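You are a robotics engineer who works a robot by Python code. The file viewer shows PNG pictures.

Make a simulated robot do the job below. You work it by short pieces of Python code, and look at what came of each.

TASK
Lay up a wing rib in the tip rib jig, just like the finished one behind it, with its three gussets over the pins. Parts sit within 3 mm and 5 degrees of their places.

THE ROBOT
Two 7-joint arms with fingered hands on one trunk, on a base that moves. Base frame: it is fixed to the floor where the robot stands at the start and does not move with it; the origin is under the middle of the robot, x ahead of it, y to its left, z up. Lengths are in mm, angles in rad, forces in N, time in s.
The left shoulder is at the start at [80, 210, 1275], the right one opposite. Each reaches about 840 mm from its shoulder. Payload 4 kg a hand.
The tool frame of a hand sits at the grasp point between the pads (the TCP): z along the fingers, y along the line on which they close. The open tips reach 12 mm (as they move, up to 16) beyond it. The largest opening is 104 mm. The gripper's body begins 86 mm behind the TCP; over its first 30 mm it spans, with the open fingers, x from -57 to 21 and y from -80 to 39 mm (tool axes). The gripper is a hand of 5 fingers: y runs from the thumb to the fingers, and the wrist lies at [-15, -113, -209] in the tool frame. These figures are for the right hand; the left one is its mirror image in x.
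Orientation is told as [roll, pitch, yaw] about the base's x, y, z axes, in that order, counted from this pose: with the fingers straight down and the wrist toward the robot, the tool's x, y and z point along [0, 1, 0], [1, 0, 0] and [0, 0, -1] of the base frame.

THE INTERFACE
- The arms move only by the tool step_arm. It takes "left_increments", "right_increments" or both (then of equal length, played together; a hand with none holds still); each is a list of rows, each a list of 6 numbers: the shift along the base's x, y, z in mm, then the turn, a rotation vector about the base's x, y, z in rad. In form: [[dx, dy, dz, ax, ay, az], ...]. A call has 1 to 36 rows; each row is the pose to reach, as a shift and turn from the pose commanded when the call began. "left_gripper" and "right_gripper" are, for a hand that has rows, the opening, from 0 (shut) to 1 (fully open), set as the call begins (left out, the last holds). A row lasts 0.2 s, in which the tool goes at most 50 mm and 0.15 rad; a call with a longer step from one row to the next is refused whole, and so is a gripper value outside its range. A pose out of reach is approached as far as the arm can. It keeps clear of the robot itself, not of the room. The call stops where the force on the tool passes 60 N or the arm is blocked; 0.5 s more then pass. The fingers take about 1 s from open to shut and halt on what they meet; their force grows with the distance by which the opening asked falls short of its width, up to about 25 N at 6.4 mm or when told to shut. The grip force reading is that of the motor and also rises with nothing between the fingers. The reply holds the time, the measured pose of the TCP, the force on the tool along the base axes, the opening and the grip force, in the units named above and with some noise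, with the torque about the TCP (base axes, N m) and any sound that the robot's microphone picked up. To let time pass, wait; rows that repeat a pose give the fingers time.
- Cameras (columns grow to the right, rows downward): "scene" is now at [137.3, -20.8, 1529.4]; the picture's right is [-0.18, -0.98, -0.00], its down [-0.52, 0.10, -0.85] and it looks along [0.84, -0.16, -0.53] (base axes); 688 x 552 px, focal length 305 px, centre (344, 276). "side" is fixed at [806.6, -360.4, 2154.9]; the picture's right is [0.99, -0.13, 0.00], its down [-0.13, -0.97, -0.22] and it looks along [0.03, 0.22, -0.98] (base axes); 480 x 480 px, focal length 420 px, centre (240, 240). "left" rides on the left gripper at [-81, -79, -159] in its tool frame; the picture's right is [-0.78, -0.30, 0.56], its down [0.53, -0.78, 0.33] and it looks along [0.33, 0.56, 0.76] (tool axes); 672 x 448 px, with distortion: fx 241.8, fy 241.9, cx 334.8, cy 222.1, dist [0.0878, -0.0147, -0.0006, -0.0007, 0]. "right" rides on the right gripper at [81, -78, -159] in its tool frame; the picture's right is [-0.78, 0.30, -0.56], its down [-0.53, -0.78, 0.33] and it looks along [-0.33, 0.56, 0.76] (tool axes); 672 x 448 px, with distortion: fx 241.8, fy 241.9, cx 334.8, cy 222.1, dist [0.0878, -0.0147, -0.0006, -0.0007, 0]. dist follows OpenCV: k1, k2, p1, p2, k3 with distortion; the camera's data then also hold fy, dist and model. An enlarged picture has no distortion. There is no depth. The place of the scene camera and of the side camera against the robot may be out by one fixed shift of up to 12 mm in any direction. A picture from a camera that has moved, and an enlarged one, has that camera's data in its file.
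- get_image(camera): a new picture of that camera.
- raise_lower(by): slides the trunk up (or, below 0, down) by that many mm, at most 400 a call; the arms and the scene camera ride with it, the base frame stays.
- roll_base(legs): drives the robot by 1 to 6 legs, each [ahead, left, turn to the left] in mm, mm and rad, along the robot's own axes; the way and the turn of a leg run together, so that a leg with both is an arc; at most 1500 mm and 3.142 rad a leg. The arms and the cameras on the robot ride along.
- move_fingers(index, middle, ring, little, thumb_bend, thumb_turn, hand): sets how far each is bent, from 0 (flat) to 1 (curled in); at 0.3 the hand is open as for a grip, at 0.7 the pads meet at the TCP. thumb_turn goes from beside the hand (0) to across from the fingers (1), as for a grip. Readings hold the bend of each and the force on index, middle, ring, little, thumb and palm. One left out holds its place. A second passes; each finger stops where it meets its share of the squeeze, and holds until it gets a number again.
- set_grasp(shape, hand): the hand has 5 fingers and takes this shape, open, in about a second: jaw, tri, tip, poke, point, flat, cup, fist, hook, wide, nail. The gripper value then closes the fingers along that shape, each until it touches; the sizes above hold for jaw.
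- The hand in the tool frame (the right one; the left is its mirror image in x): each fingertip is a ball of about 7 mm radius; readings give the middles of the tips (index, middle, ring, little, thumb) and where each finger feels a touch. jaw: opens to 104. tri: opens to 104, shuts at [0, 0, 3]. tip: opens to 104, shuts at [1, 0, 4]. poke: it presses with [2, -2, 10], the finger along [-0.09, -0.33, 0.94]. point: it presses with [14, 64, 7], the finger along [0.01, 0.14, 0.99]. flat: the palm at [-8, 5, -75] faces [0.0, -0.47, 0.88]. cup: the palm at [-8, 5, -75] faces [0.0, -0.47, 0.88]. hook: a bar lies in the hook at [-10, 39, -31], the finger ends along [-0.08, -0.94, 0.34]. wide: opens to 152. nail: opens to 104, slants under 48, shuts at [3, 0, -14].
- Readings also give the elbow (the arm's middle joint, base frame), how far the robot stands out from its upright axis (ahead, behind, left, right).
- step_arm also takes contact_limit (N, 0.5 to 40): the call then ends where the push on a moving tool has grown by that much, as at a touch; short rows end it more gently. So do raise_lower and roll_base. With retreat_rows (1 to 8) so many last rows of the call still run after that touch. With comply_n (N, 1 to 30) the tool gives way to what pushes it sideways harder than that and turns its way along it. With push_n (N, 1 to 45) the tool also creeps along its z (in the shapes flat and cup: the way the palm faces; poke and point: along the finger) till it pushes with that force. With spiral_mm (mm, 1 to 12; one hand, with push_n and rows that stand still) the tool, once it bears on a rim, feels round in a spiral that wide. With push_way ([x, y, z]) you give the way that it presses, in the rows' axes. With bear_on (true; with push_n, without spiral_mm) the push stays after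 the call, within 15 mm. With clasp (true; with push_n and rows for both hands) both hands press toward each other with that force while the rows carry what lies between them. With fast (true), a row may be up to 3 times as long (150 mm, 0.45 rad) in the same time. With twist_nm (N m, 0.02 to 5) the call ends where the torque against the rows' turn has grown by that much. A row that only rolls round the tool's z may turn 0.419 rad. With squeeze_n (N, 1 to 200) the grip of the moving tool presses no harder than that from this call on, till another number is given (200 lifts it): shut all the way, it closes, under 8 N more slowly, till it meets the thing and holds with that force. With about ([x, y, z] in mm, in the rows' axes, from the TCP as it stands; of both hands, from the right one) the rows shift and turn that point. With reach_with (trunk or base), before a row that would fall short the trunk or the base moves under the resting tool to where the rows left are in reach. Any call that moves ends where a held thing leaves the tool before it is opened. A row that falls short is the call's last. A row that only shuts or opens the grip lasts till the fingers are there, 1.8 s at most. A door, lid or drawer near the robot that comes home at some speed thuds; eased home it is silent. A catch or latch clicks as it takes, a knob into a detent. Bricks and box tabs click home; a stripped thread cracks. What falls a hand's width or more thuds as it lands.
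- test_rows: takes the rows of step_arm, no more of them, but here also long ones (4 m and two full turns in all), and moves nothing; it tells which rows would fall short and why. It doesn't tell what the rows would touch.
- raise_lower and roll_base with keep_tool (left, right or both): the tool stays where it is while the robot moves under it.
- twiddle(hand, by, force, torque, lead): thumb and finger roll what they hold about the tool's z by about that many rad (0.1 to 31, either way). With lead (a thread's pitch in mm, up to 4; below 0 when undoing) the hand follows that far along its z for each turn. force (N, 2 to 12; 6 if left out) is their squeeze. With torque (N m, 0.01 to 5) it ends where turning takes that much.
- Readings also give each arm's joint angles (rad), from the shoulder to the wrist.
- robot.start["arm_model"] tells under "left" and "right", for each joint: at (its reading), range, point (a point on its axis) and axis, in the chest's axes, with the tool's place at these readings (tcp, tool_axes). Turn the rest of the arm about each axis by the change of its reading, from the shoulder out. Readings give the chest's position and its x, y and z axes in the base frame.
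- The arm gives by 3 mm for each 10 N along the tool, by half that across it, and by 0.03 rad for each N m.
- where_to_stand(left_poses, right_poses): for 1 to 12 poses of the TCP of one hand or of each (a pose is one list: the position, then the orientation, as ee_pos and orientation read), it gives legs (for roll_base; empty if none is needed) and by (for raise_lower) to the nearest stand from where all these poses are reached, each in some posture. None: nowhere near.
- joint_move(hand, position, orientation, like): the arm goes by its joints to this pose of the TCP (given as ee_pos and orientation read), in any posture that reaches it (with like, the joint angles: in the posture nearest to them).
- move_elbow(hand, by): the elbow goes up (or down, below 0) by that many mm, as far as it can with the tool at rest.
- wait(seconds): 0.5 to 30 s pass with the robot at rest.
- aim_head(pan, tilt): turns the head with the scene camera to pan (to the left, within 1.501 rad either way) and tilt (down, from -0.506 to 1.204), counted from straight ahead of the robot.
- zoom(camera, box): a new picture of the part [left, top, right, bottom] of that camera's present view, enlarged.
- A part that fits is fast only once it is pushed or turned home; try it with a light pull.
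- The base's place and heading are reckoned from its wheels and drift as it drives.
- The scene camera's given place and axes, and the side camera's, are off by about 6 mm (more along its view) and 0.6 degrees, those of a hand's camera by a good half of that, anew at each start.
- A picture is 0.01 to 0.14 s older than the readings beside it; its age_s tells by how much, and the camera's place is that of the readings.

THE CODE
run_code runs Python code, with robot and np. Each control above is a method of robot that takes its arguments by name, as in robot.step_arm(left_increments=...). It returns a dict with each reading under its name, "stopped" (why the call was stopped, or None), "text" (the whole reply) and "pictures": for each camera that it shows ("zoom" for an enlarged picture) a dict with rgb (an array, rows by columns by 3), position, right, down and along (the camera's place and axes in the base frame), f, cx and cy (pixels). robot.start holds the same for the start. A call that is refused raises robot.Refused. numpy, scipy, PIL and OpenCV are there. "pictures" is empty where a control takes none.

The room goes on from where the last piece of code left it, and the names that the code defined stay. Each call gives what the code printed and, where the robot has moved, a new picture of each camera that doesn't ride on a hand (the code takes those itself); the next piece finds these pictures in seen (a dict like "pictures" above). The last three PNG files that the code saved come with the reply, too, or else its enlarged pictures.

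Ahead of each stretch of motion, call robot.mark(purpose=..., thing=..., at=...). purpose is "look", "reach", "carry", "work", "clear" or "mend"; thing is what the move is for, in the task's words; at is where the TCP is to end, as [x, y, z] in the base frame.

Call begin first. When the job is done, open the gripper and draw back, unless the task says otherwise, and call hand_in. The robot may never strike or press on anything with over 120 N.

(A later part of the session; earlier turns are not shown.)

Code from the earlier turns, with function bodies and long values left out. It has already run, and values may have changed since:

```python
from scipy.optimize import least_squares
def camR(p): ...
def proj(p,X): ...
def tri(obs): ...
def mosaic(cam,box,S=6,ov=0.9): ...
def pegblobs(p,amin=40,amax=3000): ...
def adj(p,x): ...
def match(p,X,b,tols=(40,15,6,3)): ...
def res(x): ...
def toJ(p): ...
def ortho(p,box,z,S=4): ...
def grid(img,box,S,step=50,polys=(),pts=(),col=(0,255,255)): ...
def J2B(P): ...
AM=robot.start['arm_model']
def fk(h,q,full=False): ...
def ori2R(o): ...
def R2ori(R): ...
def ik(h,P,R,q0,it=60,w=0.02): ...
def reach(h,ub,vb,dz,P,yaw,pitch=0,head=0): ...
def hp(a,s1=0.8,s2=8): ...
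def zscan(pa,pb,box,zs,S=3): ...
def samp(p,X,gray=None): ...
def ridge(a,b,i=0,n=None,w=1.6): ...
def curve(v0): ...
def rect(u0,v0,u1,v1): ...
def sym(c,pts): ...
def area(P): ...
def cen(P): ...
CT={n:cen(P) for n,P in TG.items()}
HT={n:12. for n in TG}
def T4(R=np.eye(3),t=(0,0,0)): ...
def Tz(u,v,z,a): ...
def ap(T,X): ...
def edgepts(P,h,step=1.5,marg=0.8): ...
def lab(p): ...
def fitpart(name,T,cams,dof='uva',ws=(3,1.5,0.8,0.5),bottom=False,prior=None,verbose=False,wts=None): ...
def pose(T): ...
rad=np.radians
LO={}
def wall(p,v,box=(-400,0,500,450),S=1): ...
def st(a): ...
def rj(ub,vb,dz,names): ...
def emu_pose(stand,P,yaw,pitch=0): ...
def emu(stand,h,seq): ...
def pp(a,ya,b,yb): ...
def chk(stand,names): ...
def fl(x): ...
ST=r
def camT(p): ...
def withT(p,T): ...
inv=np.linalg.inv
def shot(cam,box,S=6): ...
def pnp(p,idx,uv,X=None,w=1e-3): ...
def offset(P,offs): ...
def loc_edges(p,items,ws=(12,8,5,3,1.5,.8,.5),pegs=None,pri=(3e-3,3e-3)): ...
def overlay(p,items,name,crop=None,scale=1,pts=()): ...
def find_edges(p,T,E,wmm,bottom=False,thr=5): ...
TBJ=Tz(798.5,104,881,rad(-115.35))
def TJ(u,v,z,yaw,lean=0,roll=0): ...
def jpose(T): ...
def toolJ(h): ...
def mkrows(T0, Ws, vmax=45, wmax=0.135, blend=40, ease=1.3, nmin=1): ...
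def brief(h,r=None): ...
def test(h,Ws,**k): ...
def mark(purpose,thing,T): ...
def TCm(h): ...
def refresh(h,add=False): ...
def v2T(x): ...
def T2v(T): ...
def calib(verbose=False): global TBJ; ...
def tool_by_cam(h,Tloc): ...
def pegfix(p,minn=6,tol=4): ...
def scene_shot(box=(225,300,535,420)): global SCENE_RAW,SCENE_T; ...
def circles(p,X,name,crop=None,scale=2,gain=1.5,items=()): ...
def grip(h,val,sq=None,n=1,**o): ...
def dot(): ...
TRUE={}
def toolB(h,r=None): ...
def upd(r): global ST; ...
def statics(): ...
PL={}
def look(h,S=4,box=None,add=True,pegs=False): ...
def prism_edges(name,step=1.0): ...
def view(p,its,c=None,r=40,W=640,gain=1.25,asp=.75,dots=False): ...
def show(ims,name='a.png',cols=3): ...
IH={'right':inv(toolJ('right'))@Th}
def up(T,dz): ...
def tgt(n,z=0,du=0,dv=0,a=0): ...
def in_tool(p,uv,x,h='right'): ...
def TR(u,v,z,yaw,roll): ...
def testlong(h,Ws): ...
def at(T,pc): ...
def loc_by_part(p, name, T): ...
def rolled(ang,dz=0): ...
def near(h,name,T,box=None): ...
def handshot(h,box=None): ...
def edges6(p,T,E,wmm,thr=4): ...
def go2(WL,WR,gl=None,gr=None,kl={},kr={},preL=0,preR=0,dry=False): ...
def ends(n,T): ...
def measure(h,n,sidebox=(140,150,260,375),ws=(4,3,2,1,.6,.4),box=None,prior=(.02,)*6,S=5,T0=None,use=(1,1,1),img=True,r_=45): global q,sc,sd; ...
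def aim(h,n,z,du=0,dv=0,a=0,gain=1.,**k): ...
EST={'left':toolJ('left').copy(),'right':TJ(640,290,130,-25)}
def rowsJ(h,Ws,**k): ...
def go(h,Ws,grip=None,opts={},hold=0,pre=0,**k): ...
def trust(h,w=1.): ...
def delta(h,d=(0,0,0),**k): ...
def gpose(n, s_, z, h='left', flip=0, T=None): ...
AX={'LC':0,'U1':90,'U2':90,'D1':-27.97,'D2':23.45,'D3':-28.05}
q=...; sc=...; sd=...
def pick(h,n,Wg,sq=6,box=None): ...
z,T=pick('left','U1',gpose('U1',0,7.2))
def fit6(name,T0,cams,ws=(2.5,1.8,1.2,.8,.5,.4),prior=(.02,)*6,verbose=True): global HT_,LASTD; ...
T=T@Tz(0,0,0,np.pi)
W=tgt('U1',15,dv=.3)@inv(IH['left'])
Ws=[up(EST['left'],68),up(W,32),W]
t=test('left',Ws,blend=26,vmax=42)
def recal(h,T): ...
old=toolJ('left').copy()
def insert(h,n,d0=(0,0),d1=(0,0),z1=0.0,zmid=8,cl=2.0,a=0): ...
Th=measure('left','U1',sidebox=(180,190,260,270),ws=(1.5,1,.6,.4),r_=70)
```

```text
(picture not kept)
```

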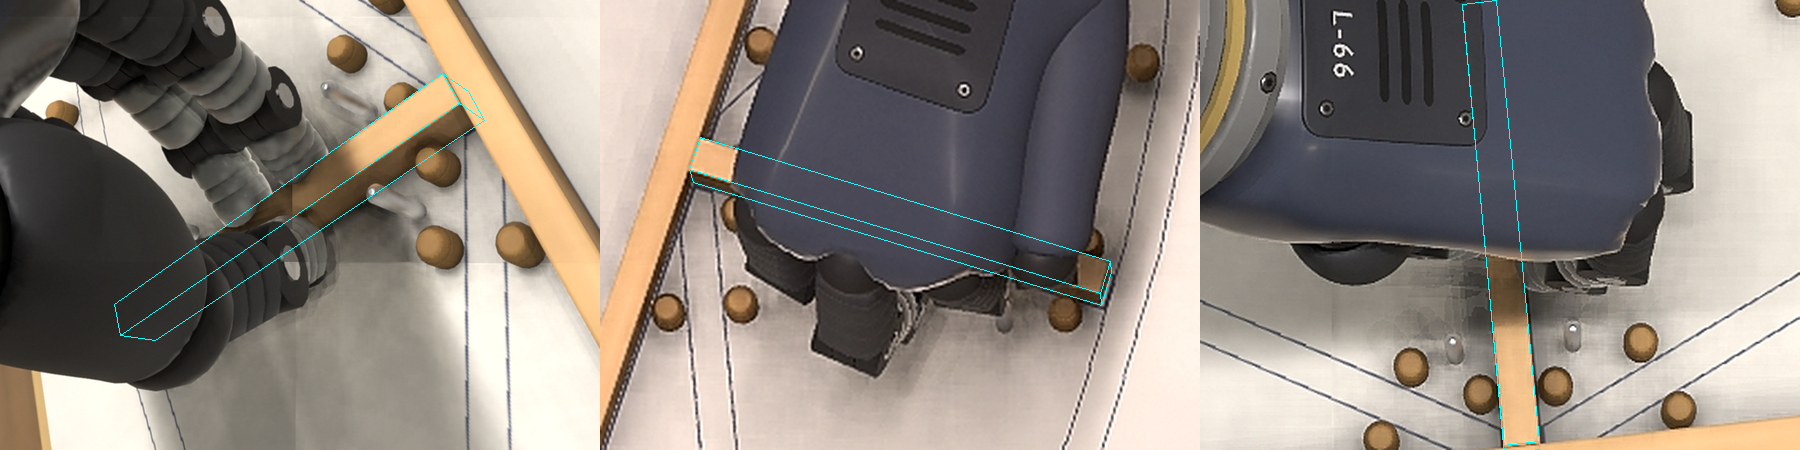

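```python
def release_to(h,thing,nxt,Wh,Wg,gr=0.2,lift=52,via=(),**k):
    mark('clear',thing,up(EST[h],lift))
    r=grip(h,gr)
    mark('reach',nxt,Wg)
    Ws=[up(EST[h],lift),*via,up(Wh,22),Wh]
    return go(h,Ws,blend=24,hold=0,**k)
def placed(n,box,cams=None):
    global sd,sc
    sd=shot('side',list(box)); sc=scene_shot()
    T=fit6(n,tgt(n),[sd,sc],ws=(1.5,1,.6,.4),prior=(.02,.02,.05,.1,.1,.02)); print('  placed err',pose(T)-[*CT[n],0,0,0,0]); ends(n,T); PL[n]=T; return T
Wh=gpose('D2',0,36); Wg=gpose('D2',0,7.2); print(jpose(Wg))
t=test('left',[up(EST['left'],52),up(Wh,22),Wh,Wg],blend=24); print(t)
if t.startswith('every'):
    r=release_to('left','long upright','long diagonal',Wh,Wg); print(r['left_joint angles'],ap(inv(TBJ),r['left_elbow']))
    placed('U1',(180,190,260,270))
    q=look('left',box=[180,0,672,448]); trust('left',0)
    z=handshot('left',[230,120,520,330]); show([view(z,[('D2',LO['D2'])],r=60),view(sd,[('U1',PL['U1']),('LC',PL['LC'])],r=70)])
```

```text
[-50.06 436.25  -7.2    0.     0.     1.42]
every row is in reach
left t=96.6 stop: None J [141.55  55.18  12.28   2.75   2.24 -92.56] F [-0.22 -1.65  0.5 ] open 20.9 gf 0.1 ff [0.0, 0.1, 0.0, 0.1, 0.0, 0.0] chestz 1353.7
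  tips [[-9.2, 16.9, 3.8], [8.7, 18.0, 4.0], [24.9, -6.9, -56.3], [36.3, -8.2, -64.0], [0.4, -19.9, 2.8]]
left t=100.3 stop: None J [-49.45 434.88  21.56   0.16   0.21   1.83] F [-0.64 -0.52 -0.1 ] open 20.9 gf 0.1 ff [0.0, 0.0, 0.1, 0.0, 0.0, 0.1] chestz 1354.8
[-0.405, 0.506, 0.534, 1.154, -0.216, -0.948, -0.059] [-31.44  19.86 205.13]
scene pegs 24 err 0.05 moved [-0.    0.33  0.06  0.02  0.    0.01]
 fit U1 [139.94  57.2   -0.17  -0.18  -3.28   0.11] sd [0.08 0.11 0.37 0.54 0.55 0.13] | side [106  47   8] 0.08 ; scene [68  0  0] 0.07
  placed err [ 0.44 -0.55 -0.17 -0.18 -3.28  0.11]
  ends err [[ 0.53 -0.55 -0.01]
 [ 0.34 -0.55 -0.33]]
 look left edges 779 0.08 tool [-48.63 434.98  22.54   0.21   0.15   1.6 ] vs reading [0.82 0.1  0.97]
  off command [ 1.43 -1.27  0.94] [0.21 0.15 0.18]
at 100 s; pictures: scene, side, dot.png, a.png
```

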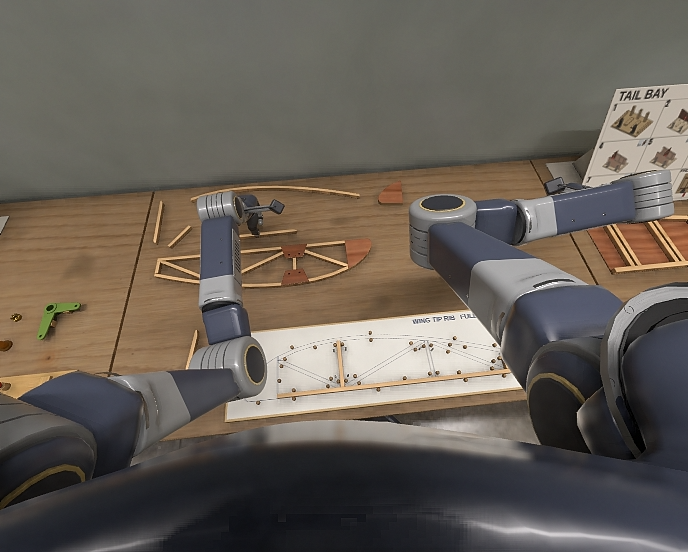

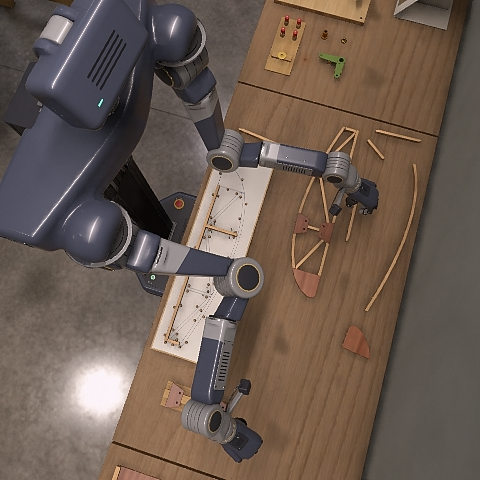

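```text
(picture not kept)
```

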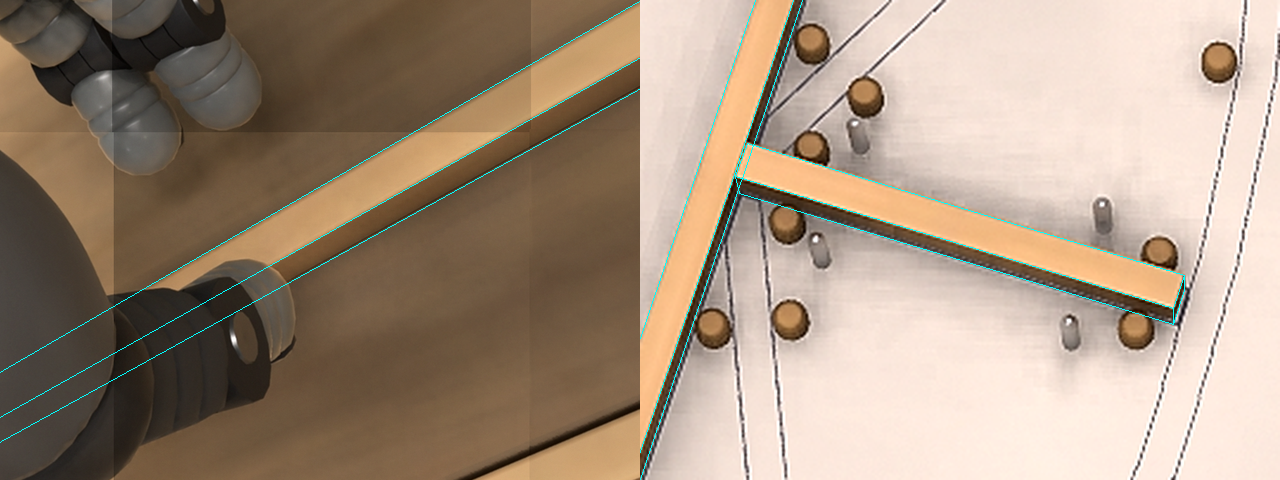

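```python
def placed(n,box,T0=None):
    global sd,sc
    sd=shot('side',list(box)); sc=scene_shot()
    T=fitpart(n,tgt(n) if T0 is None else T0,[sd,sc],dof='uvza',ws=(1.5,1,.6,.4),prior=[.01,.01,.05,.01]); print('  placed',n,'err',pose(T)-[*CT[n],0,0,0,0]); ends(n,T); PL[n]=T; return T
PL['U1']=fitpart('U1',tgt('U1'),[sd,sc],dof='uvza',ws=(1.5,1,.6,.4)); print(pose(PL['U1']))
def pick(h,n,Wg,sq=6,box=None):
    r=go(h,[Wg],vmax=14)
    q=look(h,box=box or [180,0,672,448],add=False); trust(h,0)
    e=(inv(Wg)@toolJ(h))[:3,3]
    if abs(e[1])>2.6 or e[2]<-1.6 or e[2]>1.8:
        print('correct',e); trust(h,.8); r=go(h,[Wg],hold=1); q=look(h,box=box or [180,0,672,448],add=False)
    trust(h,.7); T0=LO.pop(n); Tt=toolJ(h).copy()
    r=grip(h,0,sq=sq); TRUE[h]=Tt
    z=handshot(h,[230,60,600,330] if h=='left' else None); best=None
    for da in(-5,0,5):
        T=fit6(n,T0@Tz(0,0,0,rad(da)),[z],ws=(3,2,1,.6,.4),prior=(.05,.05,3,.2,.2,.02),verbose=False); sc_=len(LASTD[0][1])
        if best is None or sc_>best[0]: best=(sc_,T)
    T=best[1]; IH[h]=inv(Tt)@T; print('  inhand',pose(IH[h]),best[0])
    return z,T
EST['left'][:3,3]+=[.7,-.6,.4]
z,T=pick('left','D2',Wg); im=view(z,[('D2',T)],r=90,W=600)
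def along(n,s_): return s_*np.cos(rad(AX[n])),s_*np.sin(rad(AX[n]))
W=tgt('D2',24,*along('D2',1.))@inv(IH['left']); print(jpose(W))
Ws=[up(EST['left'],60),up(W,22),W]; t=test('left',Ws,blend=24,vmax=40); print(t)
if t.startswith('every') and ST['left_finger forces'][4]>3:
    mark('carry','long diagonal',tgt('D2')@inv(IH['left']))
    r=go('left',Ws,blend=24,vmax=40,hold=1); print(r['left_joint angles'],ap(inv(TBJ),r['left_elbow']))
    Th=measure('left','D2',sidebox=(170,215,250,310),r_=120); trust('left',0)
```

```text
[139.2   57.08  -0.04   0.     0.     0.13]
left t=101.6 stop: None J [-47.74 437.77  -6.84   0.04   0.25   1.8 ] F [-0.18 -0.08  0.2 ] open 20.9 gf 0.0 ff [0.2, 0.0, 0.0, 0.1, 0.7, 0.1] chestz 1354.9
 look left edges 648 0.07 tool [-46.61 436.96  -6.96   0.07   0.21   1.81] vs reading [ 1.13 -0.81 -0.12]
  off command [3.45 0.71 0.24] [0.07 0.21 0.39]
  off command [3.45 0.71 0.24] [0.07 0.21 0.39]
left t=103.1 stop: None J [-47.65 436.62  -7.4    0.09   0.23   1.76] F [ 0.83 -0.6   1.1 ] open 3.9 gf 6.4 ff [3.4, 2.8, 0.1, 0.1, 7.4, 0.1] chestz 1354.8
  tips [[-9.7, 8.4, 3.9], [9.6, 10.0, 4.7], [24.8, -8.0, -60.5], [35.2, -8.0, -66.0], [-0.9, -8.7, 3.6]]
  inhand [   4.14    1.34   11.07 -179.96   -0.05 -155.57] 191
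[244.58  49.8   35.08  -0.06  -0.02  24.43]
every row is in reach
left t=107.0 stop: None J [245.52  51.64  33.84   0.08  -0.16  24.45] F [-0.5  -0.35 -0.5 ] open 3.5 gf 6.5 ff [3.1, 2.5, 0.1, 0.1, 5.5, 0.1] chestz 1355.5
[-1.51, 0.323, 0.045, 1.377, -0.658, -1.862, 1.754] [-16.71 -89.09 187.03]
 look left pegs 12 err 0.04 tool [245.38  52.21  34.29   0.08  -0.19  24.42] vs reading [-0.14  0.57  0.44]
scene pegs 20 err 0.06 moved [-0.55 -0.58  0.18 -0.03  0.04 -0.02]
 fit D2 [241.32  51.75  22.64   1.94  -0.06  -0.06] sd [0.11 0.07 0.16 0.29 0.17 0.04] | left [136  54   4] 0.06 ; side [65  0  0] 0.20 ; scene [130   0   0] 0.17
  err [ 1.97  2.85 22.64  1.94 -0.06 -0.06]
  ends err [[ 1.93  2.96 21.21]
 [ 2.    2.73 24.06]]
  inhand [   3.92    1.24   11.64 -178.21   -0.07 -155.53]
  off command [ 0.79  2.41 -0.79] [ 0.14 -0.16 -0.01]
at 107 s; pictures: scene, side, dot.png, a.png
```

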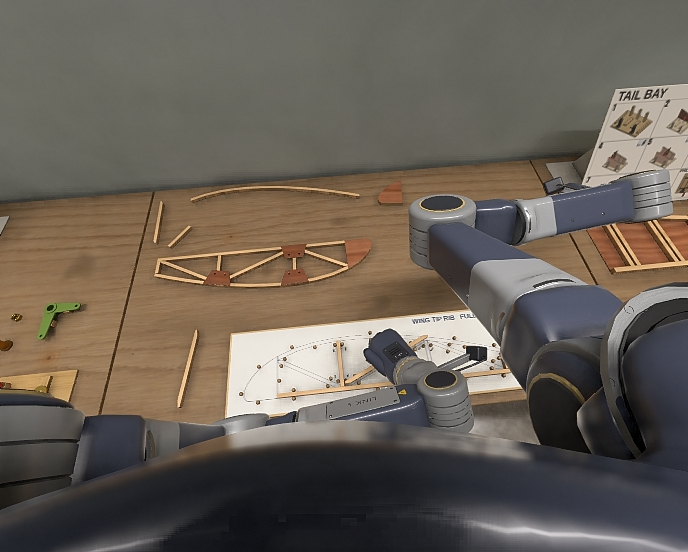

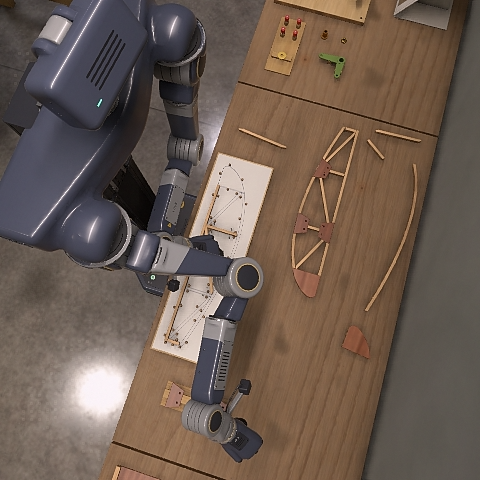

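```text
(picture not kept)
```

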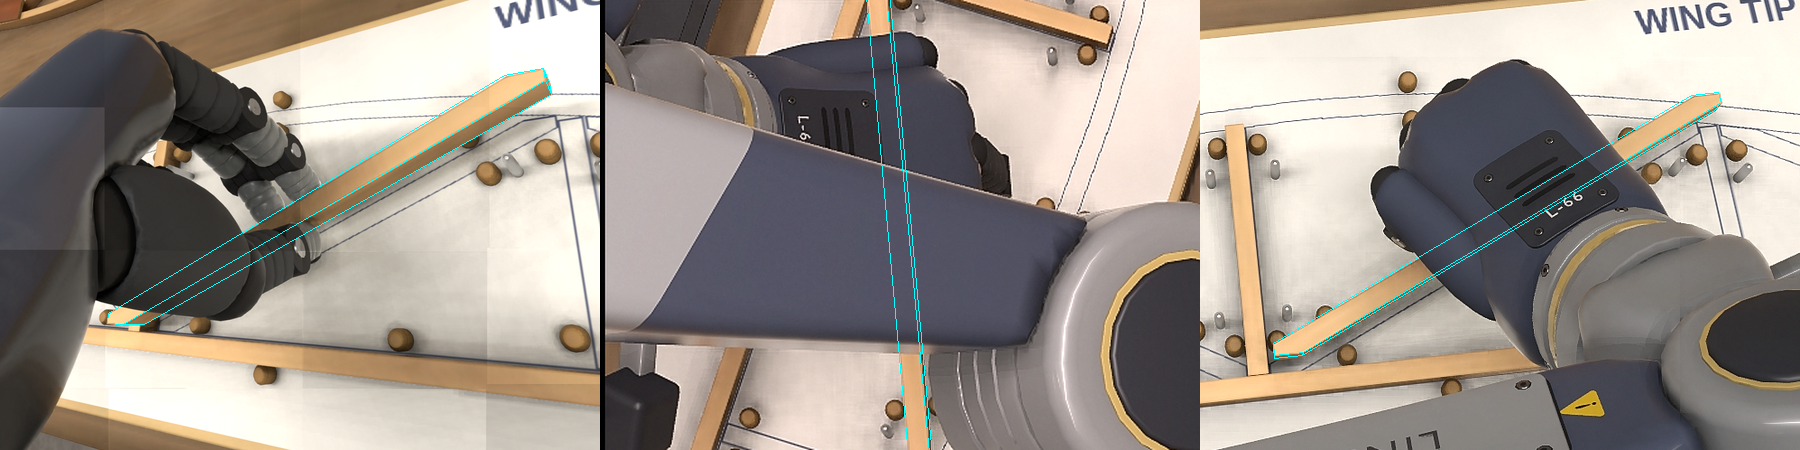

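```python
trust('left',.5)
r=aim('left','D2',13.5,*along('D2',1.2),vmax=6,hold=1)
Th=measure('left','D2',sidebox=(170,215,250,310),ws=(1.5,1,.6,.4),img=False); trust('left')
```

```text
off command [ 0.79  2.41 -0.79] [ 0.14 -0.16 -0.01]
left t=108.1 stop: None J [242.93  50.34  23.76  -1.58   1.06  24.5 ] F [0.4  0.08 0.2 ] open 3.5 gf 5.7 ff [3.0, 2.6, 0.0, 0.0, 5.5, 0.0] chestz 1355.5
 look left pegs 11 err 0.07 tool [243.56  50.62  24.35  -1.73   1.13  24.46] vs reading [0.64 0.28 0.59]
scene pegs 19 err 0.05 moved [ 0.36 -0.97  0.2  -0.08 -0.02  0.01]
 fit D2 [239.41  49.69  12.93  -0.25   0.51   0.02] sd [0.13 0.07 0.17 0.3  0.18 0.04] | left [139  54   2] 0.07 ; side [54  0  0] 0.23 ; scene [130   0   0] 0.16
  err [ 0.06  0.79 12.93 -0.25  0.51  0.02]
  ends err [[ 0.08  0.75 13.95]
 [ 0.04  0.82 11.91]]
  inhand [   3.94    1.21   11.47 -178.21   -0.2  -155.56]
  off command [-0.96  0.38 -0.77] [-0.07  0.46 -0.01]
at 108 s; pictures: scene, side, dot.png
```

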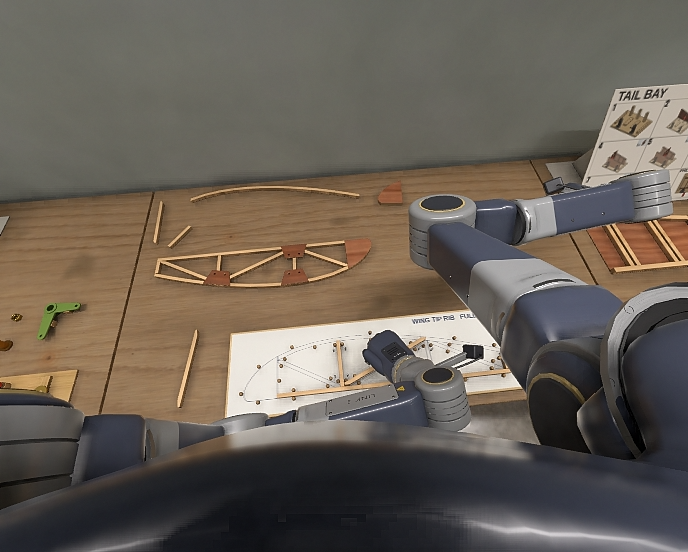

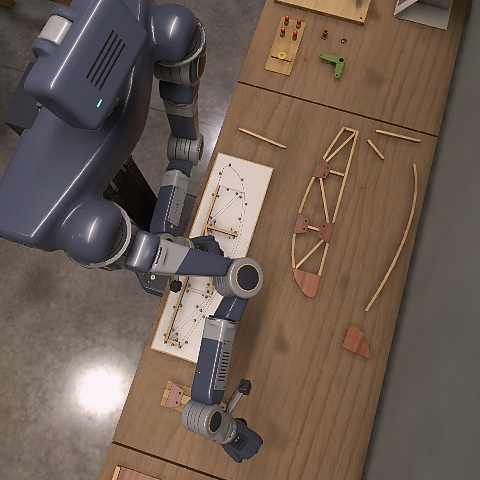

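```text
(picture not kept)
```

```python
r=insert('left','D2',along('D2',.8),along('D2',-.45))
Th=measure('left','D2',sidebox=(170,215,250,310),ws=(1.5,1,.6,.4),img=False); trust('left')
show([view(c,[('D2',Th)],c=cc,r=35,W=560) for c,cc in((sd,(150,15,0)),(q,(320,85,0)),(sc,(150,15,0)))])
```

```text
left t=109.6 stop: None J [243.56  49.68  11.76  -1.49   0.41  24.37] F [-1.12 -0.2  -0.1 ] open 4.8 gf 6.4 ff [2.7, 3.1, 0.0, 0.0, 5.7, 0.1] chestz 1355.5
 look left pegs 9 err 0.04 tool [242.91  50.58  12.11  -1.54   0.47  24.42] vs reading [-0.65  0.9   0.35]
scene pegs 19 err 0.04 moved [-0.06  0.2  -0.04  0.02  0.   -0.  ]
 fit D2 [239.03  49.26   0.97  -0.84  -0.37   0.14] sd [0.1  0.06 0.14 0.29 0.16 0.04] | left [140  53   2] 0.06 ; side [58  0  0] 0.14 ; scene [128   0   0] 0.16
  err [-0.32  0.36  0.97 -0.84 -0.37  0.14]
  ends err [[-0.23  0.14  0.92]
 [-0.41  0.58  1.01]]
  inhand [   3.99    0.7    11.16 -179.24    0.16 -155.7 ]
  off command [-0.07  0.98  0.65] [ 0.17 -0.09 -0.02]
at 110 s; pictures: scene, side, dot.png, a.png
```

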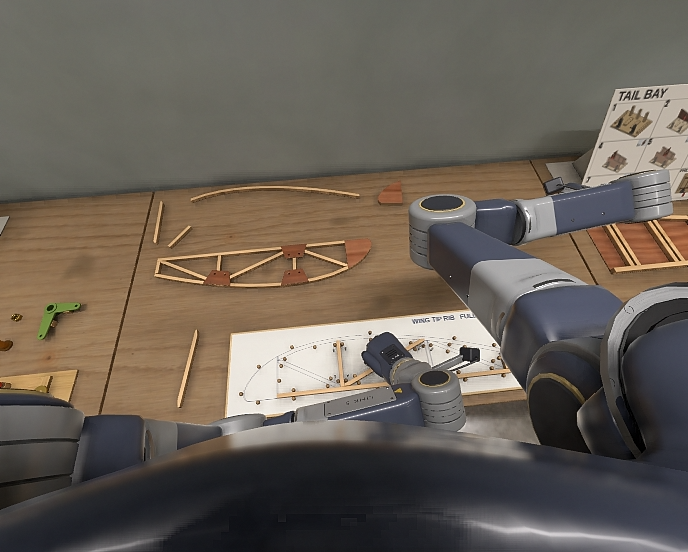

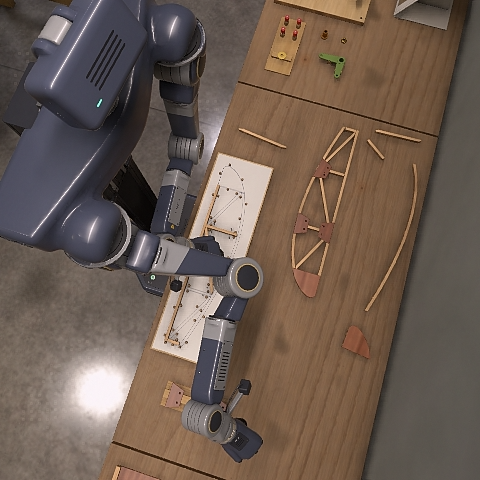

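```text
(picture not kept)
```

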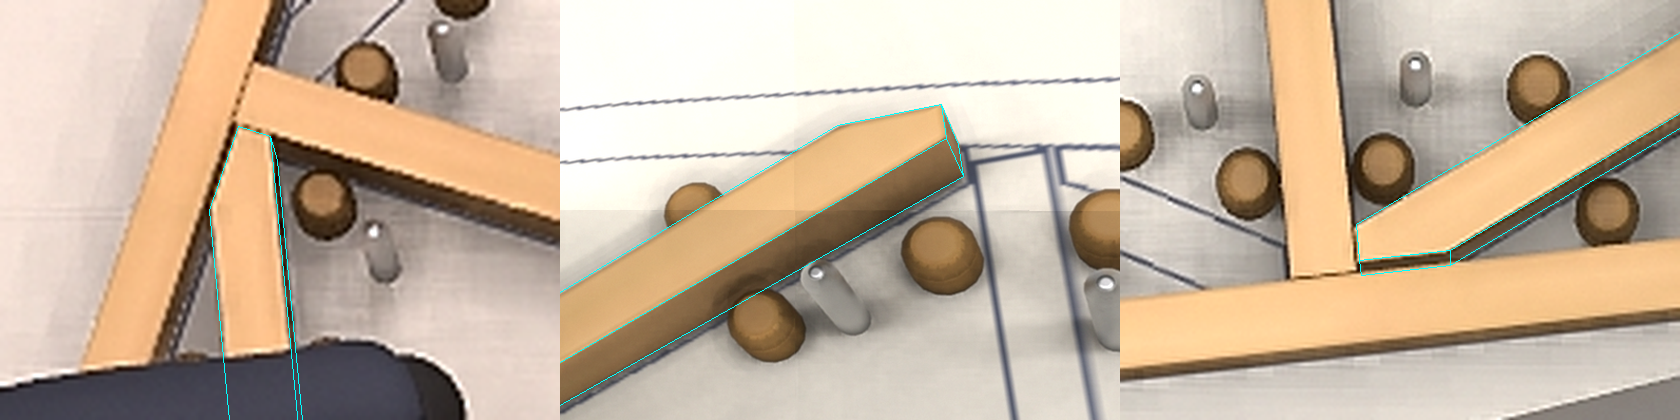

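```python
r=delta('left',(0,-.7,-.9),hold=0)
Wg=gpose('D3',17,7.2,flip=180); Wh=up(Wg,29); print(jpose(Wg))
# where does that grip end in the jig, for either way round
for fl_ in(0,180):
    print(fl_,jpose(tgt('D3',a=fl_)@inv(LO['D3'])@Wg))
```

```text
left t=110.2 stop: None J [241.85  49.42  11.37  -1.44   0.36  24.41] F [0.78 0.7  0.2 ] open 4.8 gf 6.3 ff [2.9, 3.3, 0.0, 0.0, 5.5, 0.0] chestz 1355.5
[-204.71   71.81   -7.2     0.      0.     82.93]
0 [434.22  39.98  10.8    0.     0.   151.93]
180 [405.48  56.22  10.8    0.     0.   -28.07]
at 110 s; pictures: scene, side
```

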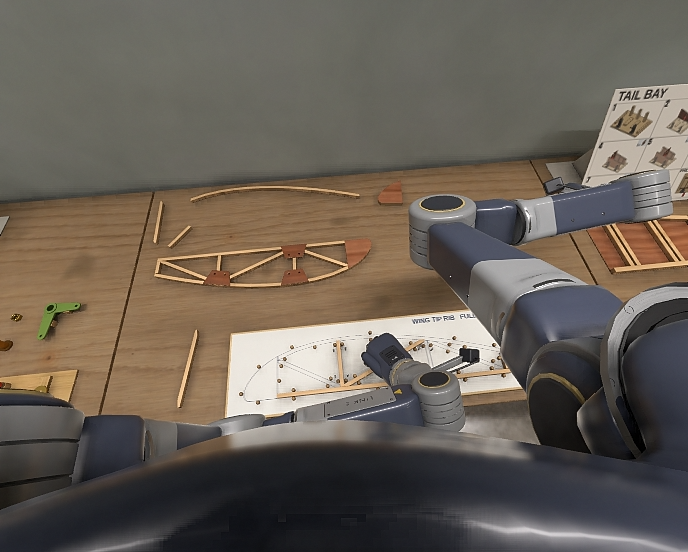

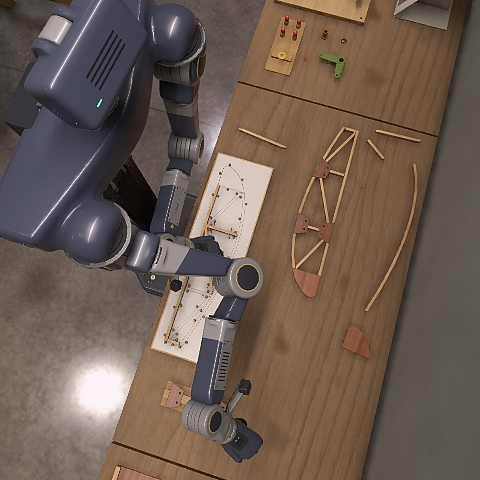

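```python
LO['D3']=LO['D3']@Tz(0,0,0,np.pi)
Wg=gpose('D3',19,7.2); Wh=up(Wg,29); print(jpose(Wg),jpose(tgt('D3')@inv(LO['D3'])@Wg))
t=test('left',[up(EST['left'],55),up(Wh,40),Wh,Wg],blend=24); print(t)
ch=lambda:T4(np.array(ST['chest axes']).T,ST['chest position'])
def iks(h,W,n=25,seed=0):
    Tc=inv(ch())@TBJ@W; rg=np.array(AM[h]['range']); rs_=np.random.RandomState(seed); out=[]
    for i in range(n):
        q0=rg[:,0]+(rg[:,1]-rg[:,0])*(.15+.7*rs_.rand(7)); qq,ep,er,mg=ik(h,Tc[:3,3],Tc[:3,:3],q0,it=40)
        if ep<1 and er<.01: out.append((qq,mg,ap(inv(TBJ)@ch(),fk(h,qq,True)[2][3])))
    return out
WN=TJ(341,400,90,80)
for o in sorted(iks('right',WN),key=lambda o:-o[1])[:8]: print(o[0],round(o[1],2),o[2])
if t.startswith('every'):
    mark('clear','long diagonal',up(EST['left'],55)); r=grip('left',.2)
    mark('reach','tail diagonal',Wg)
    r=go('left',[up(EST['left'],55),up(Wh,40),Wh],blend=24); print(r['left_joint angles'],ap(inv(TBJ),r['left_elbow']))
    placed('D2',(170,215,250,310))
    q=look('left',box=[180,0,672,448]); trust('left',0)
    z=handshot('left',[230,120,520,330]); show([view(z,[('D3',LO['D3'])],r=60),view(sc,[(n,PL[n]) for n in PL],c=(240,50,0),r=120)])
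```

```text
[-200.28  107.54   -7.2     0.      0.     82.93] [437.24  39.28  10.8    0.     0.   -28.07]
every row is in reach
[ 0.68  1.21 -1.58  0.8  -1.17  1.17  1.68] 0.77 [520.61 110.07 369.32]
[ 0.66  1.31 -1.82  0.8  -0.89  1.08  1.62] 0.74 [523.9  121.7  403.94]
[ 0.65  1.35 -1.92  0.8  -0.78  1.05  1.59] 0.65 [522.52 126.94 417.5 ]
[ 0.65  1.35 -1.92  0.8  -0.77  1.05  1.59] 0.64 [522.37 127.31 418.42]
[ 0.53  0.91 -0.72  0.8   1.19 -1.49 -1.46] 0.52 [455.91  94.91 281.2 ]
[-0.13  1.39  2.01  0.8   1.95  1.49  0.93] 0.52 [272.1  195.68 429.9 ]
[ 0.52  0.91 -0.7   0.8   1.18 -1.49 -1.46] 0.51 [453.9   94.99 279.99]
[ 0.48  0.89 -0.58  0.8   1.08 -1.53 -1.48] 0.48 [441.37  95.81 273.34]
left t=111.7 stop: None J [241.89  49.21  11.42  -1.45   0.36  24.41] F [ 0.61 -0.82 -0.2 ] open 19.9 gf 0.1 ff [0.2, 0.1, 0.0, 0.0, 0.1, 0.1] chestz 1355.5
  tips [[-9.2, 16.6, 3.9], [8.6, 18.1, 4.3], [25.4, -5.3, -56.7], [37.8, -7.8, -63.6], [-0.7, -18.5, 2.4]]
left t=118.2 stop: None J [-201.9   105.36   23.15   -0.03   -0.06   82.78] F [-0.4  -0.08 -0.4 ] open 19.9 gf 0.1 ff [0.0, 0.1, 0.0, 0.1, 0.1, 0.1] chestz 1354.0
[1.248, 1.07, -2.433, 1.977, 0.372, -1.707, 2.67] [-350.58  -18.86  347.33]
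scene pegs 27 err 0.07 moved [ 0.05  0.58 -0.13  0.04 -0.01  0.01]
  placed D2 err [-1.11 -1.09  0.42  0.    0.    0.04]
  ends err [[-1.08 -1.16  0.42]
 [-1.14 -1.03  0.42]]
 look left edges 250 0.07 tool [-201.46  107.46   23.05    0.01    0.18   82.81] vs reading [ 0.44  2.1  -0.1 ]
  off command [-1.18 -0.08  1.25] [ 0.01  0.18 -0.11]
at 118 s; pictures: scene, side, dot.png, a.png
```

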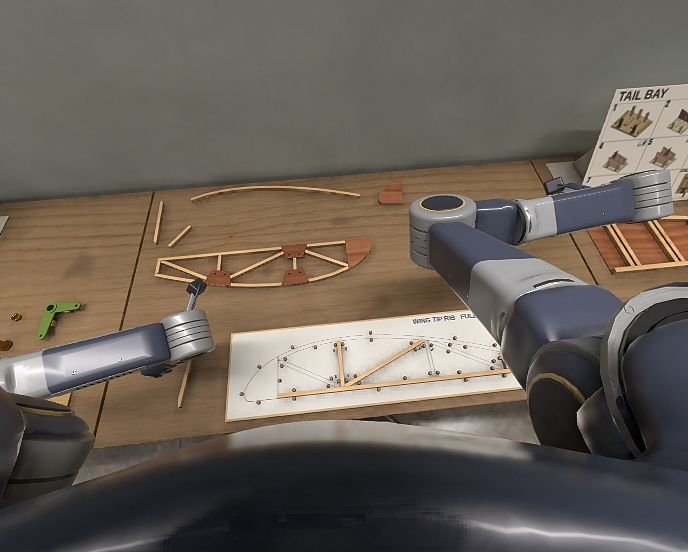

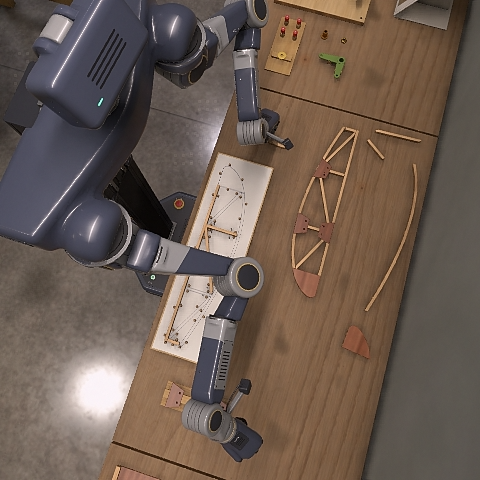

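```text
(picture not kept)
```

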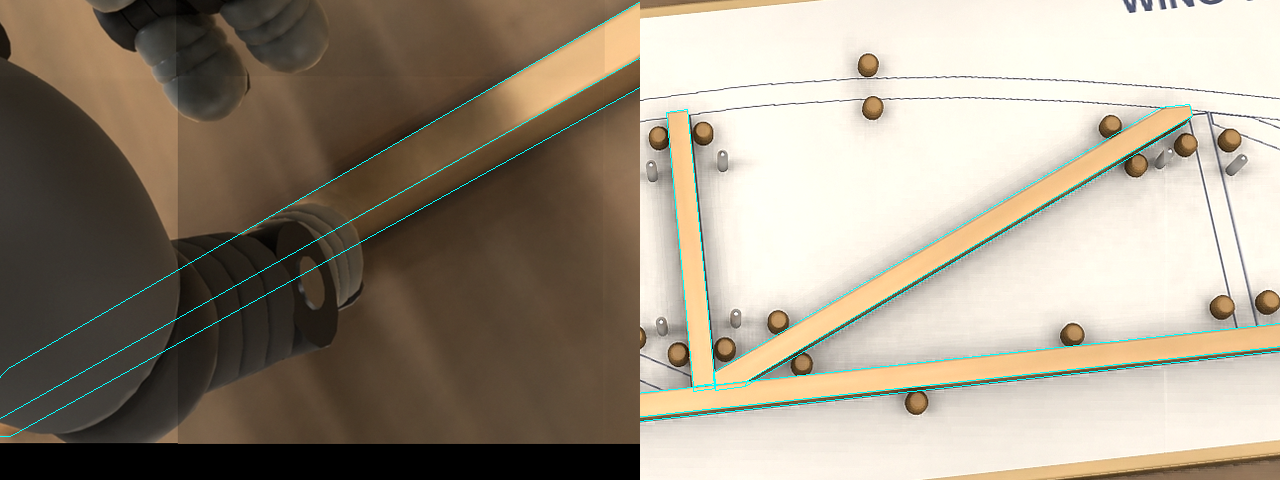

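```python
WN=TJ(625,290,125,40)
sols=[o for o in iks('right',WN,30) if o[0][5]<0 and o[0][2]<0]
for o in sorted(sols,key=lambda o:-o[1])[:6]: print(o[0],round(o[1],2),o[2])
best=max([o for o in sols if o[1]>.3],key=lambda o:o[2][0])
Tl=TRUE['left'].copy()
Tb=TBJ@WN; mark('clear','right arm away from the jig',WN)
r=upd(robot.joint_move(hand='right',position=fl(Tb[:3,3]),orientation=fl(R2ori(Tb[:3,:3])),like=fl(best[0]))); brief('right'); EST['right']=toolJ('right').copy()
print(r['right_joint angles'],ap(inv(TBJ),r['right_elbow']))
mark('reach','tail diagonal',Wg)
TRUE['left']=Tl; trust('left',.5)
z,T=pick('left','D3',Wg); im=view(z,[('D3',T)],r=70,W=600); show([im])
W=tgt('D3',22,*along('D3',-1.))@inv(IH['left']); print(jpose(W))
Ws=[up(EST['left'],66),up(W,22),W]; t=test('left',Ws,blend=24,vmax=42); print(t)
```

```text
[ 1.24  0.91 -0.76  0.97  1.21 -1.52 -1.29] 0.48 [546.39 -33.97 279.5 ]
[ 1.14  0.85 -0.52  0.97  1.02 -1.61 -1.34] 0.4 [525.11 -14.42 264.43]
[ 1.09  0.84 -0.42  0.97  0.96 -1.64 -1.35] 0.37 [517.39  -6.65 260.48]
[ 1.05  0.82 -0.32  0.97  0.88 -1.67 -1.38] 0.34 [508.83   2.4  257.  ]
[ 0.97  0.81 -0.16  0.97  0.77 -1.71 -1.42] 0.29 [495.94  16.85 253.61]
[ 0.92  0.8  -0.06  0.97  0.7  -1.73 -1.44] 0.27 [488.87  25.23 252.73]
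right t=122.3 stop: None J [624.07 290.67 124.47  -0.08  -0.04  39.89] F [0.27 0.13 0.5 ] open 15.3 gf 0.0 ff [0.0, 0.0, 0.1, 0.0, 0.1, 0.0] chestz 1354.3
[1.22, 0.887, -0.705, 0.993, 1.155, -1.55, -1.295] [541.52 -30.08 273.33]
  off command [-1.18 -0.08  1.25] [ 0.01  0.18 -0.11]
left t=124.2 stop: None J [-200.15  104.2    -8.18    0.     -0.06   82.8 ] F [ 0.71 -0.11  1.1 ] open 21.3 gf 0.1 ff [0.0, 0.0, 0.1, 0.0, 1.5, 0.0] chestz 1355.1
 look left edges 87 0.12 tool [-200.13  106.29   -7.72    2.31    0.46   83.02] vs reading [0.01 2.09 0.45]
  off command [ 0.14 -1.25 -0.52] [2.31 0.46 0.09]
  off command [ 0.14 -1.25 -0.52] [2.31 0.46 0.09]
left t=124.9 stop: None J [-198.85  104.56   -7.57   -0.04   -0.15   82.81] F [1.17 0.1  3.2 ] open 8.1 gf 0.0 ff [0.0, 0.1, 0.0, 0.0, 3.1, 0.1] chestz 1355.1
  tips [[-9.3, 10.7, 4.8], [8.7, 9.0, 4.2], [24.8, -7.5, -54.8], [36.5, -8.0, -61.5], [0.2, -14.0, 3.8]]
  inhand [  18.21   -1.82   10.36 -179.43    0.81  151.74] 176
[436.02  41.66  32.19  -0.89   0.44 -28.27]
every row is in reach
at 125 s; pictures: scene, side, dot.png, a.png
```

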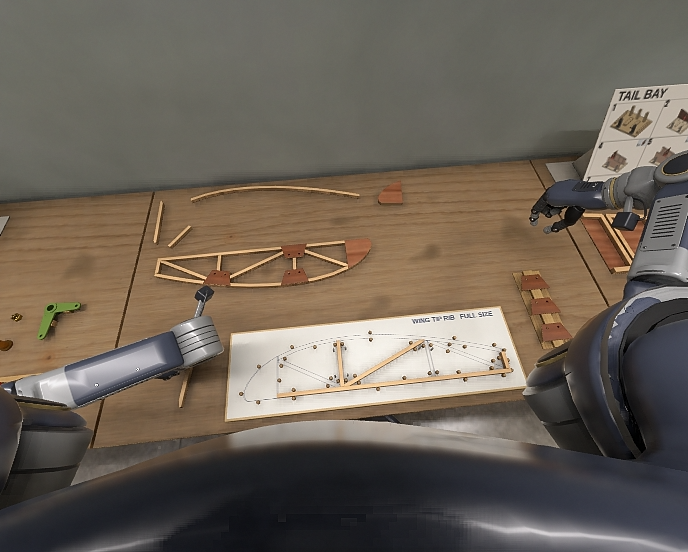

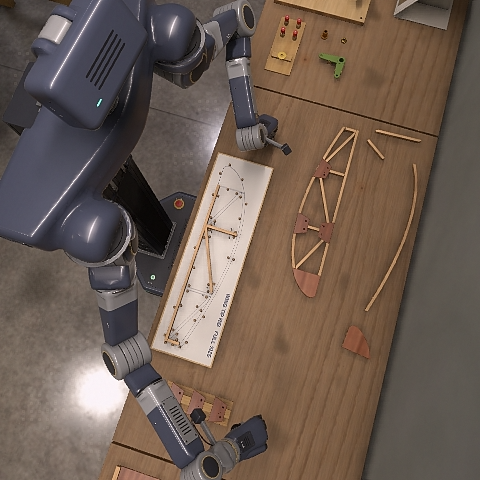

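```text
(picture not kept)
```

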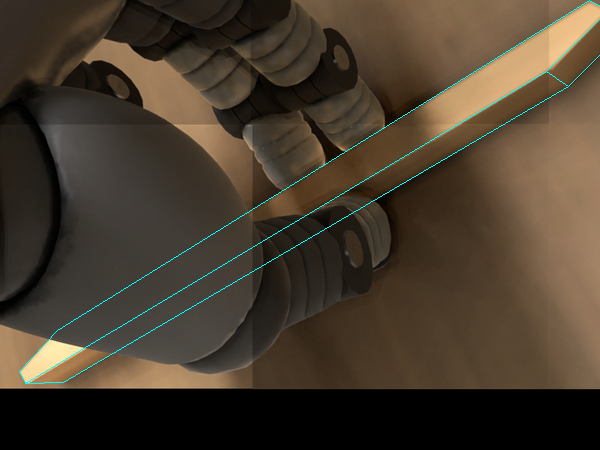

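```python
print(r['text'][-300:] if False else ST['stopped'])
TRUE.clear(); E_=toolJ('left').copy(); E_[:3,3]+=[0,1.5,0]; EST['left']=E_
r=go('left',[up(EST['left'],1.0)],grip=0,opts={'squeeze_n':6},hold=3); print(r['left_fingertips'])
TRUE['left']=EST['left'].copy(); TRUE['left'][:3,:3]=ori2R(ST['left_orientation']); TRUE['left'][:3,:3]=TBJ[:3,:3].T@TRUE['left'][:3,:3]
z=handshot('left',[130,60,600,400]); T=fit6('D3',Tz(-202.3,88.1,-18,rad(111)),[z],ws=(3,2,1,.6,.4),prior=(.05,.05,3,.2,.2,.02)); IH['left']=inv(toolJ('left'))@T; print(pose(IH['left']))
show([view(z,[('D3',T)],r=70,W=600)])
```

```text
None
left t=126.3 stop: None J [-200.14  104.67   -7.44    0.01   -0.04   82.8 ] F [-0.72 -0.34 -0.3 ] open 1.4 gf 6.3 ff [3.4, 3.3, 0.0, 0.0, 7.4, 0.0] chestz 1355.1
[[-9.1, 6.8, 4.0], [8.7, 7.5, 4.2], [24.6, -5.9, -64.9], [35.4, -7.5, -69.1], [-0.1, -12.1, 3.2]]
 fit D3 [-199.27   87.17  -18.     -0.05    0.09  112.82] sd [0.08 0.07 0.1  0.31 0.2  0.07] | left [121  52  13] 0.04
[ 18.81  -1.96  11.39 179.96  -0.22 149.99]
at 126 s; pictures: scene, side, a.png
```

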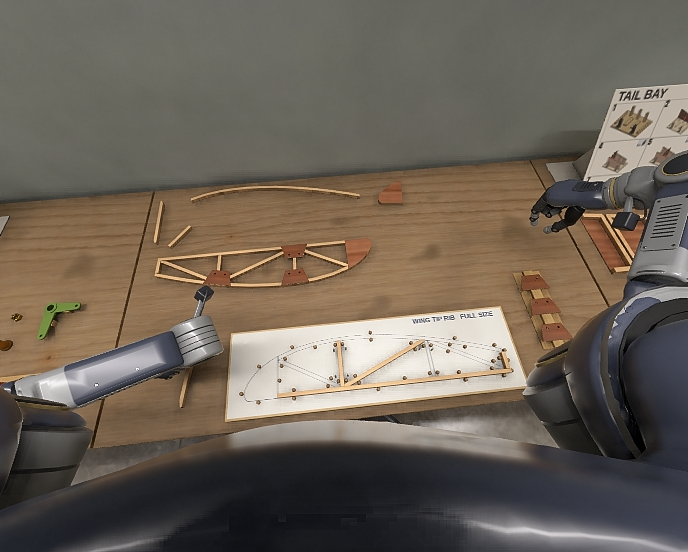

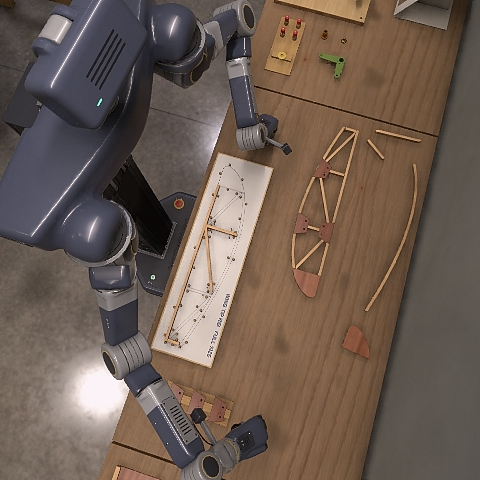

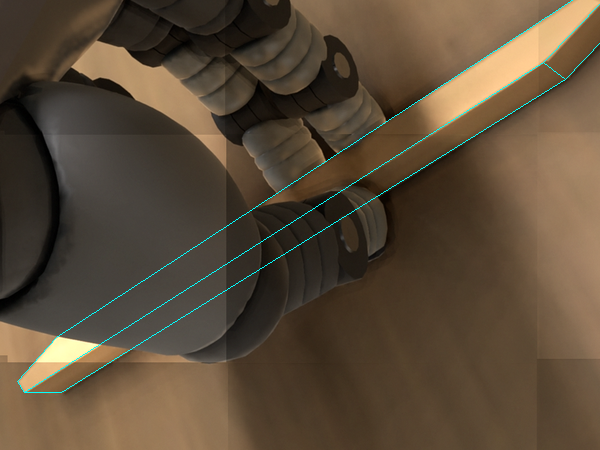

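```python
W=tgt('D3',21,*along('D3',-1.))@inv(IH['left']); print(jpose(W))
Ws=[up(EST['left'],68),up(W,28),W]; t=test('left',Ws,blend=24,vmax=42); print(t)
if t.startswith('every'):
    mark('carry','tail diagonal',tgt('D3')@inv(IH['left']))
    r=go('left',Ws,blend=24,vmax=42,hold=1); print(r['left_joint angles'],ap(inv(TBJ),r['left_elbow']))
    Th=measure('left','D3',sidebox=(150,280,230,360),r_=105); trust('left',.5)
```

```text
[436.2   40.85  32.45   0.15  -0.17 -30.01]
every row is in reach
left t=130.7 stop: None J [433.45  38.56  29.74   0.19  -0.32 -29.6 ] F [-1.05  0.83  0.1 ] open 1.4 gf 6.0 ff [3.0, 3.6, 0.0, 0.0, 6.6, 0.1] chestz 1355.5
[-0.939, 1.126, -1.761, 0.967, 0.585, -1.208, 1.765] [116.43  82.32 349.13]
 look left edges 543 0.10 tool [432.87  37.88  31.14   0.12  -0.25 -29.6 ] vs reading [-0.57 -0.68  1.4 ]
scene pegs 11 err 0.04 moved [ 0.89  0.96 -0.34  0.08 -0.06  0.02]
 fit D3 [415.94  45.39  19.15  -1.31  -0.79  -0.45] sd [0.07 0.07 0.13 0.32 0.18 0.05] | left [114  53  16] 0.07 ; side [99  0  0] 0.11 ; scene [3 0 3] 0.20
  err [-3.91 -2.71 19.15 -1.31 -0.79 -0.45]
  ends err [[-3.59 -2.13 17.23]
 [-4.23 -3.3  21.07]]
  inhand [ 18.48  -1.86  11.9  178.71   0.52 150.85]
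  off command [-3.32 -2.97 -1.32] [-0.03 -0.08  0.41]
at 131 s; pictures: scene, side, dot.png, a.png
```

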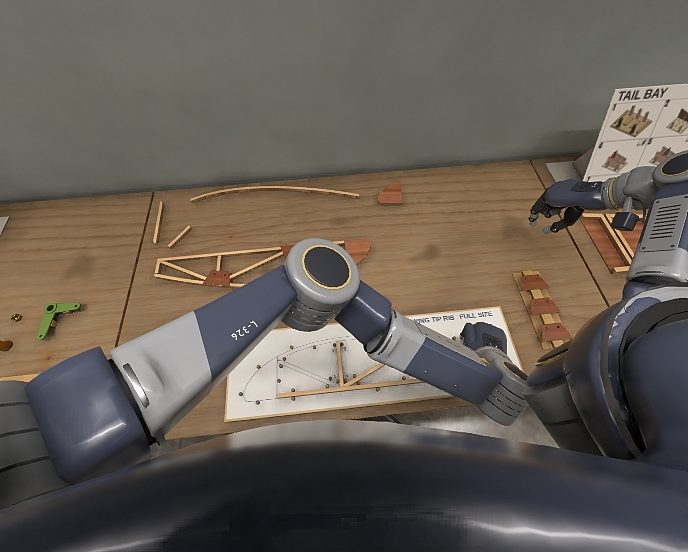

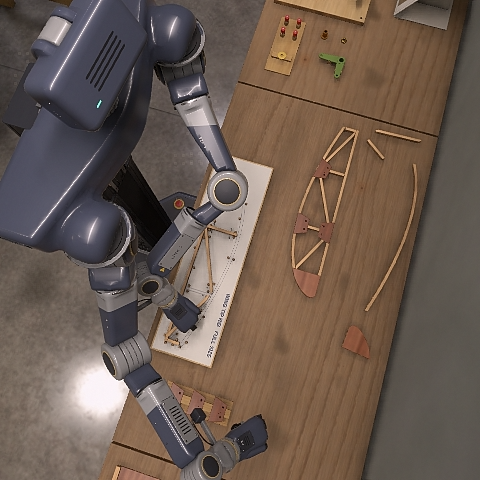

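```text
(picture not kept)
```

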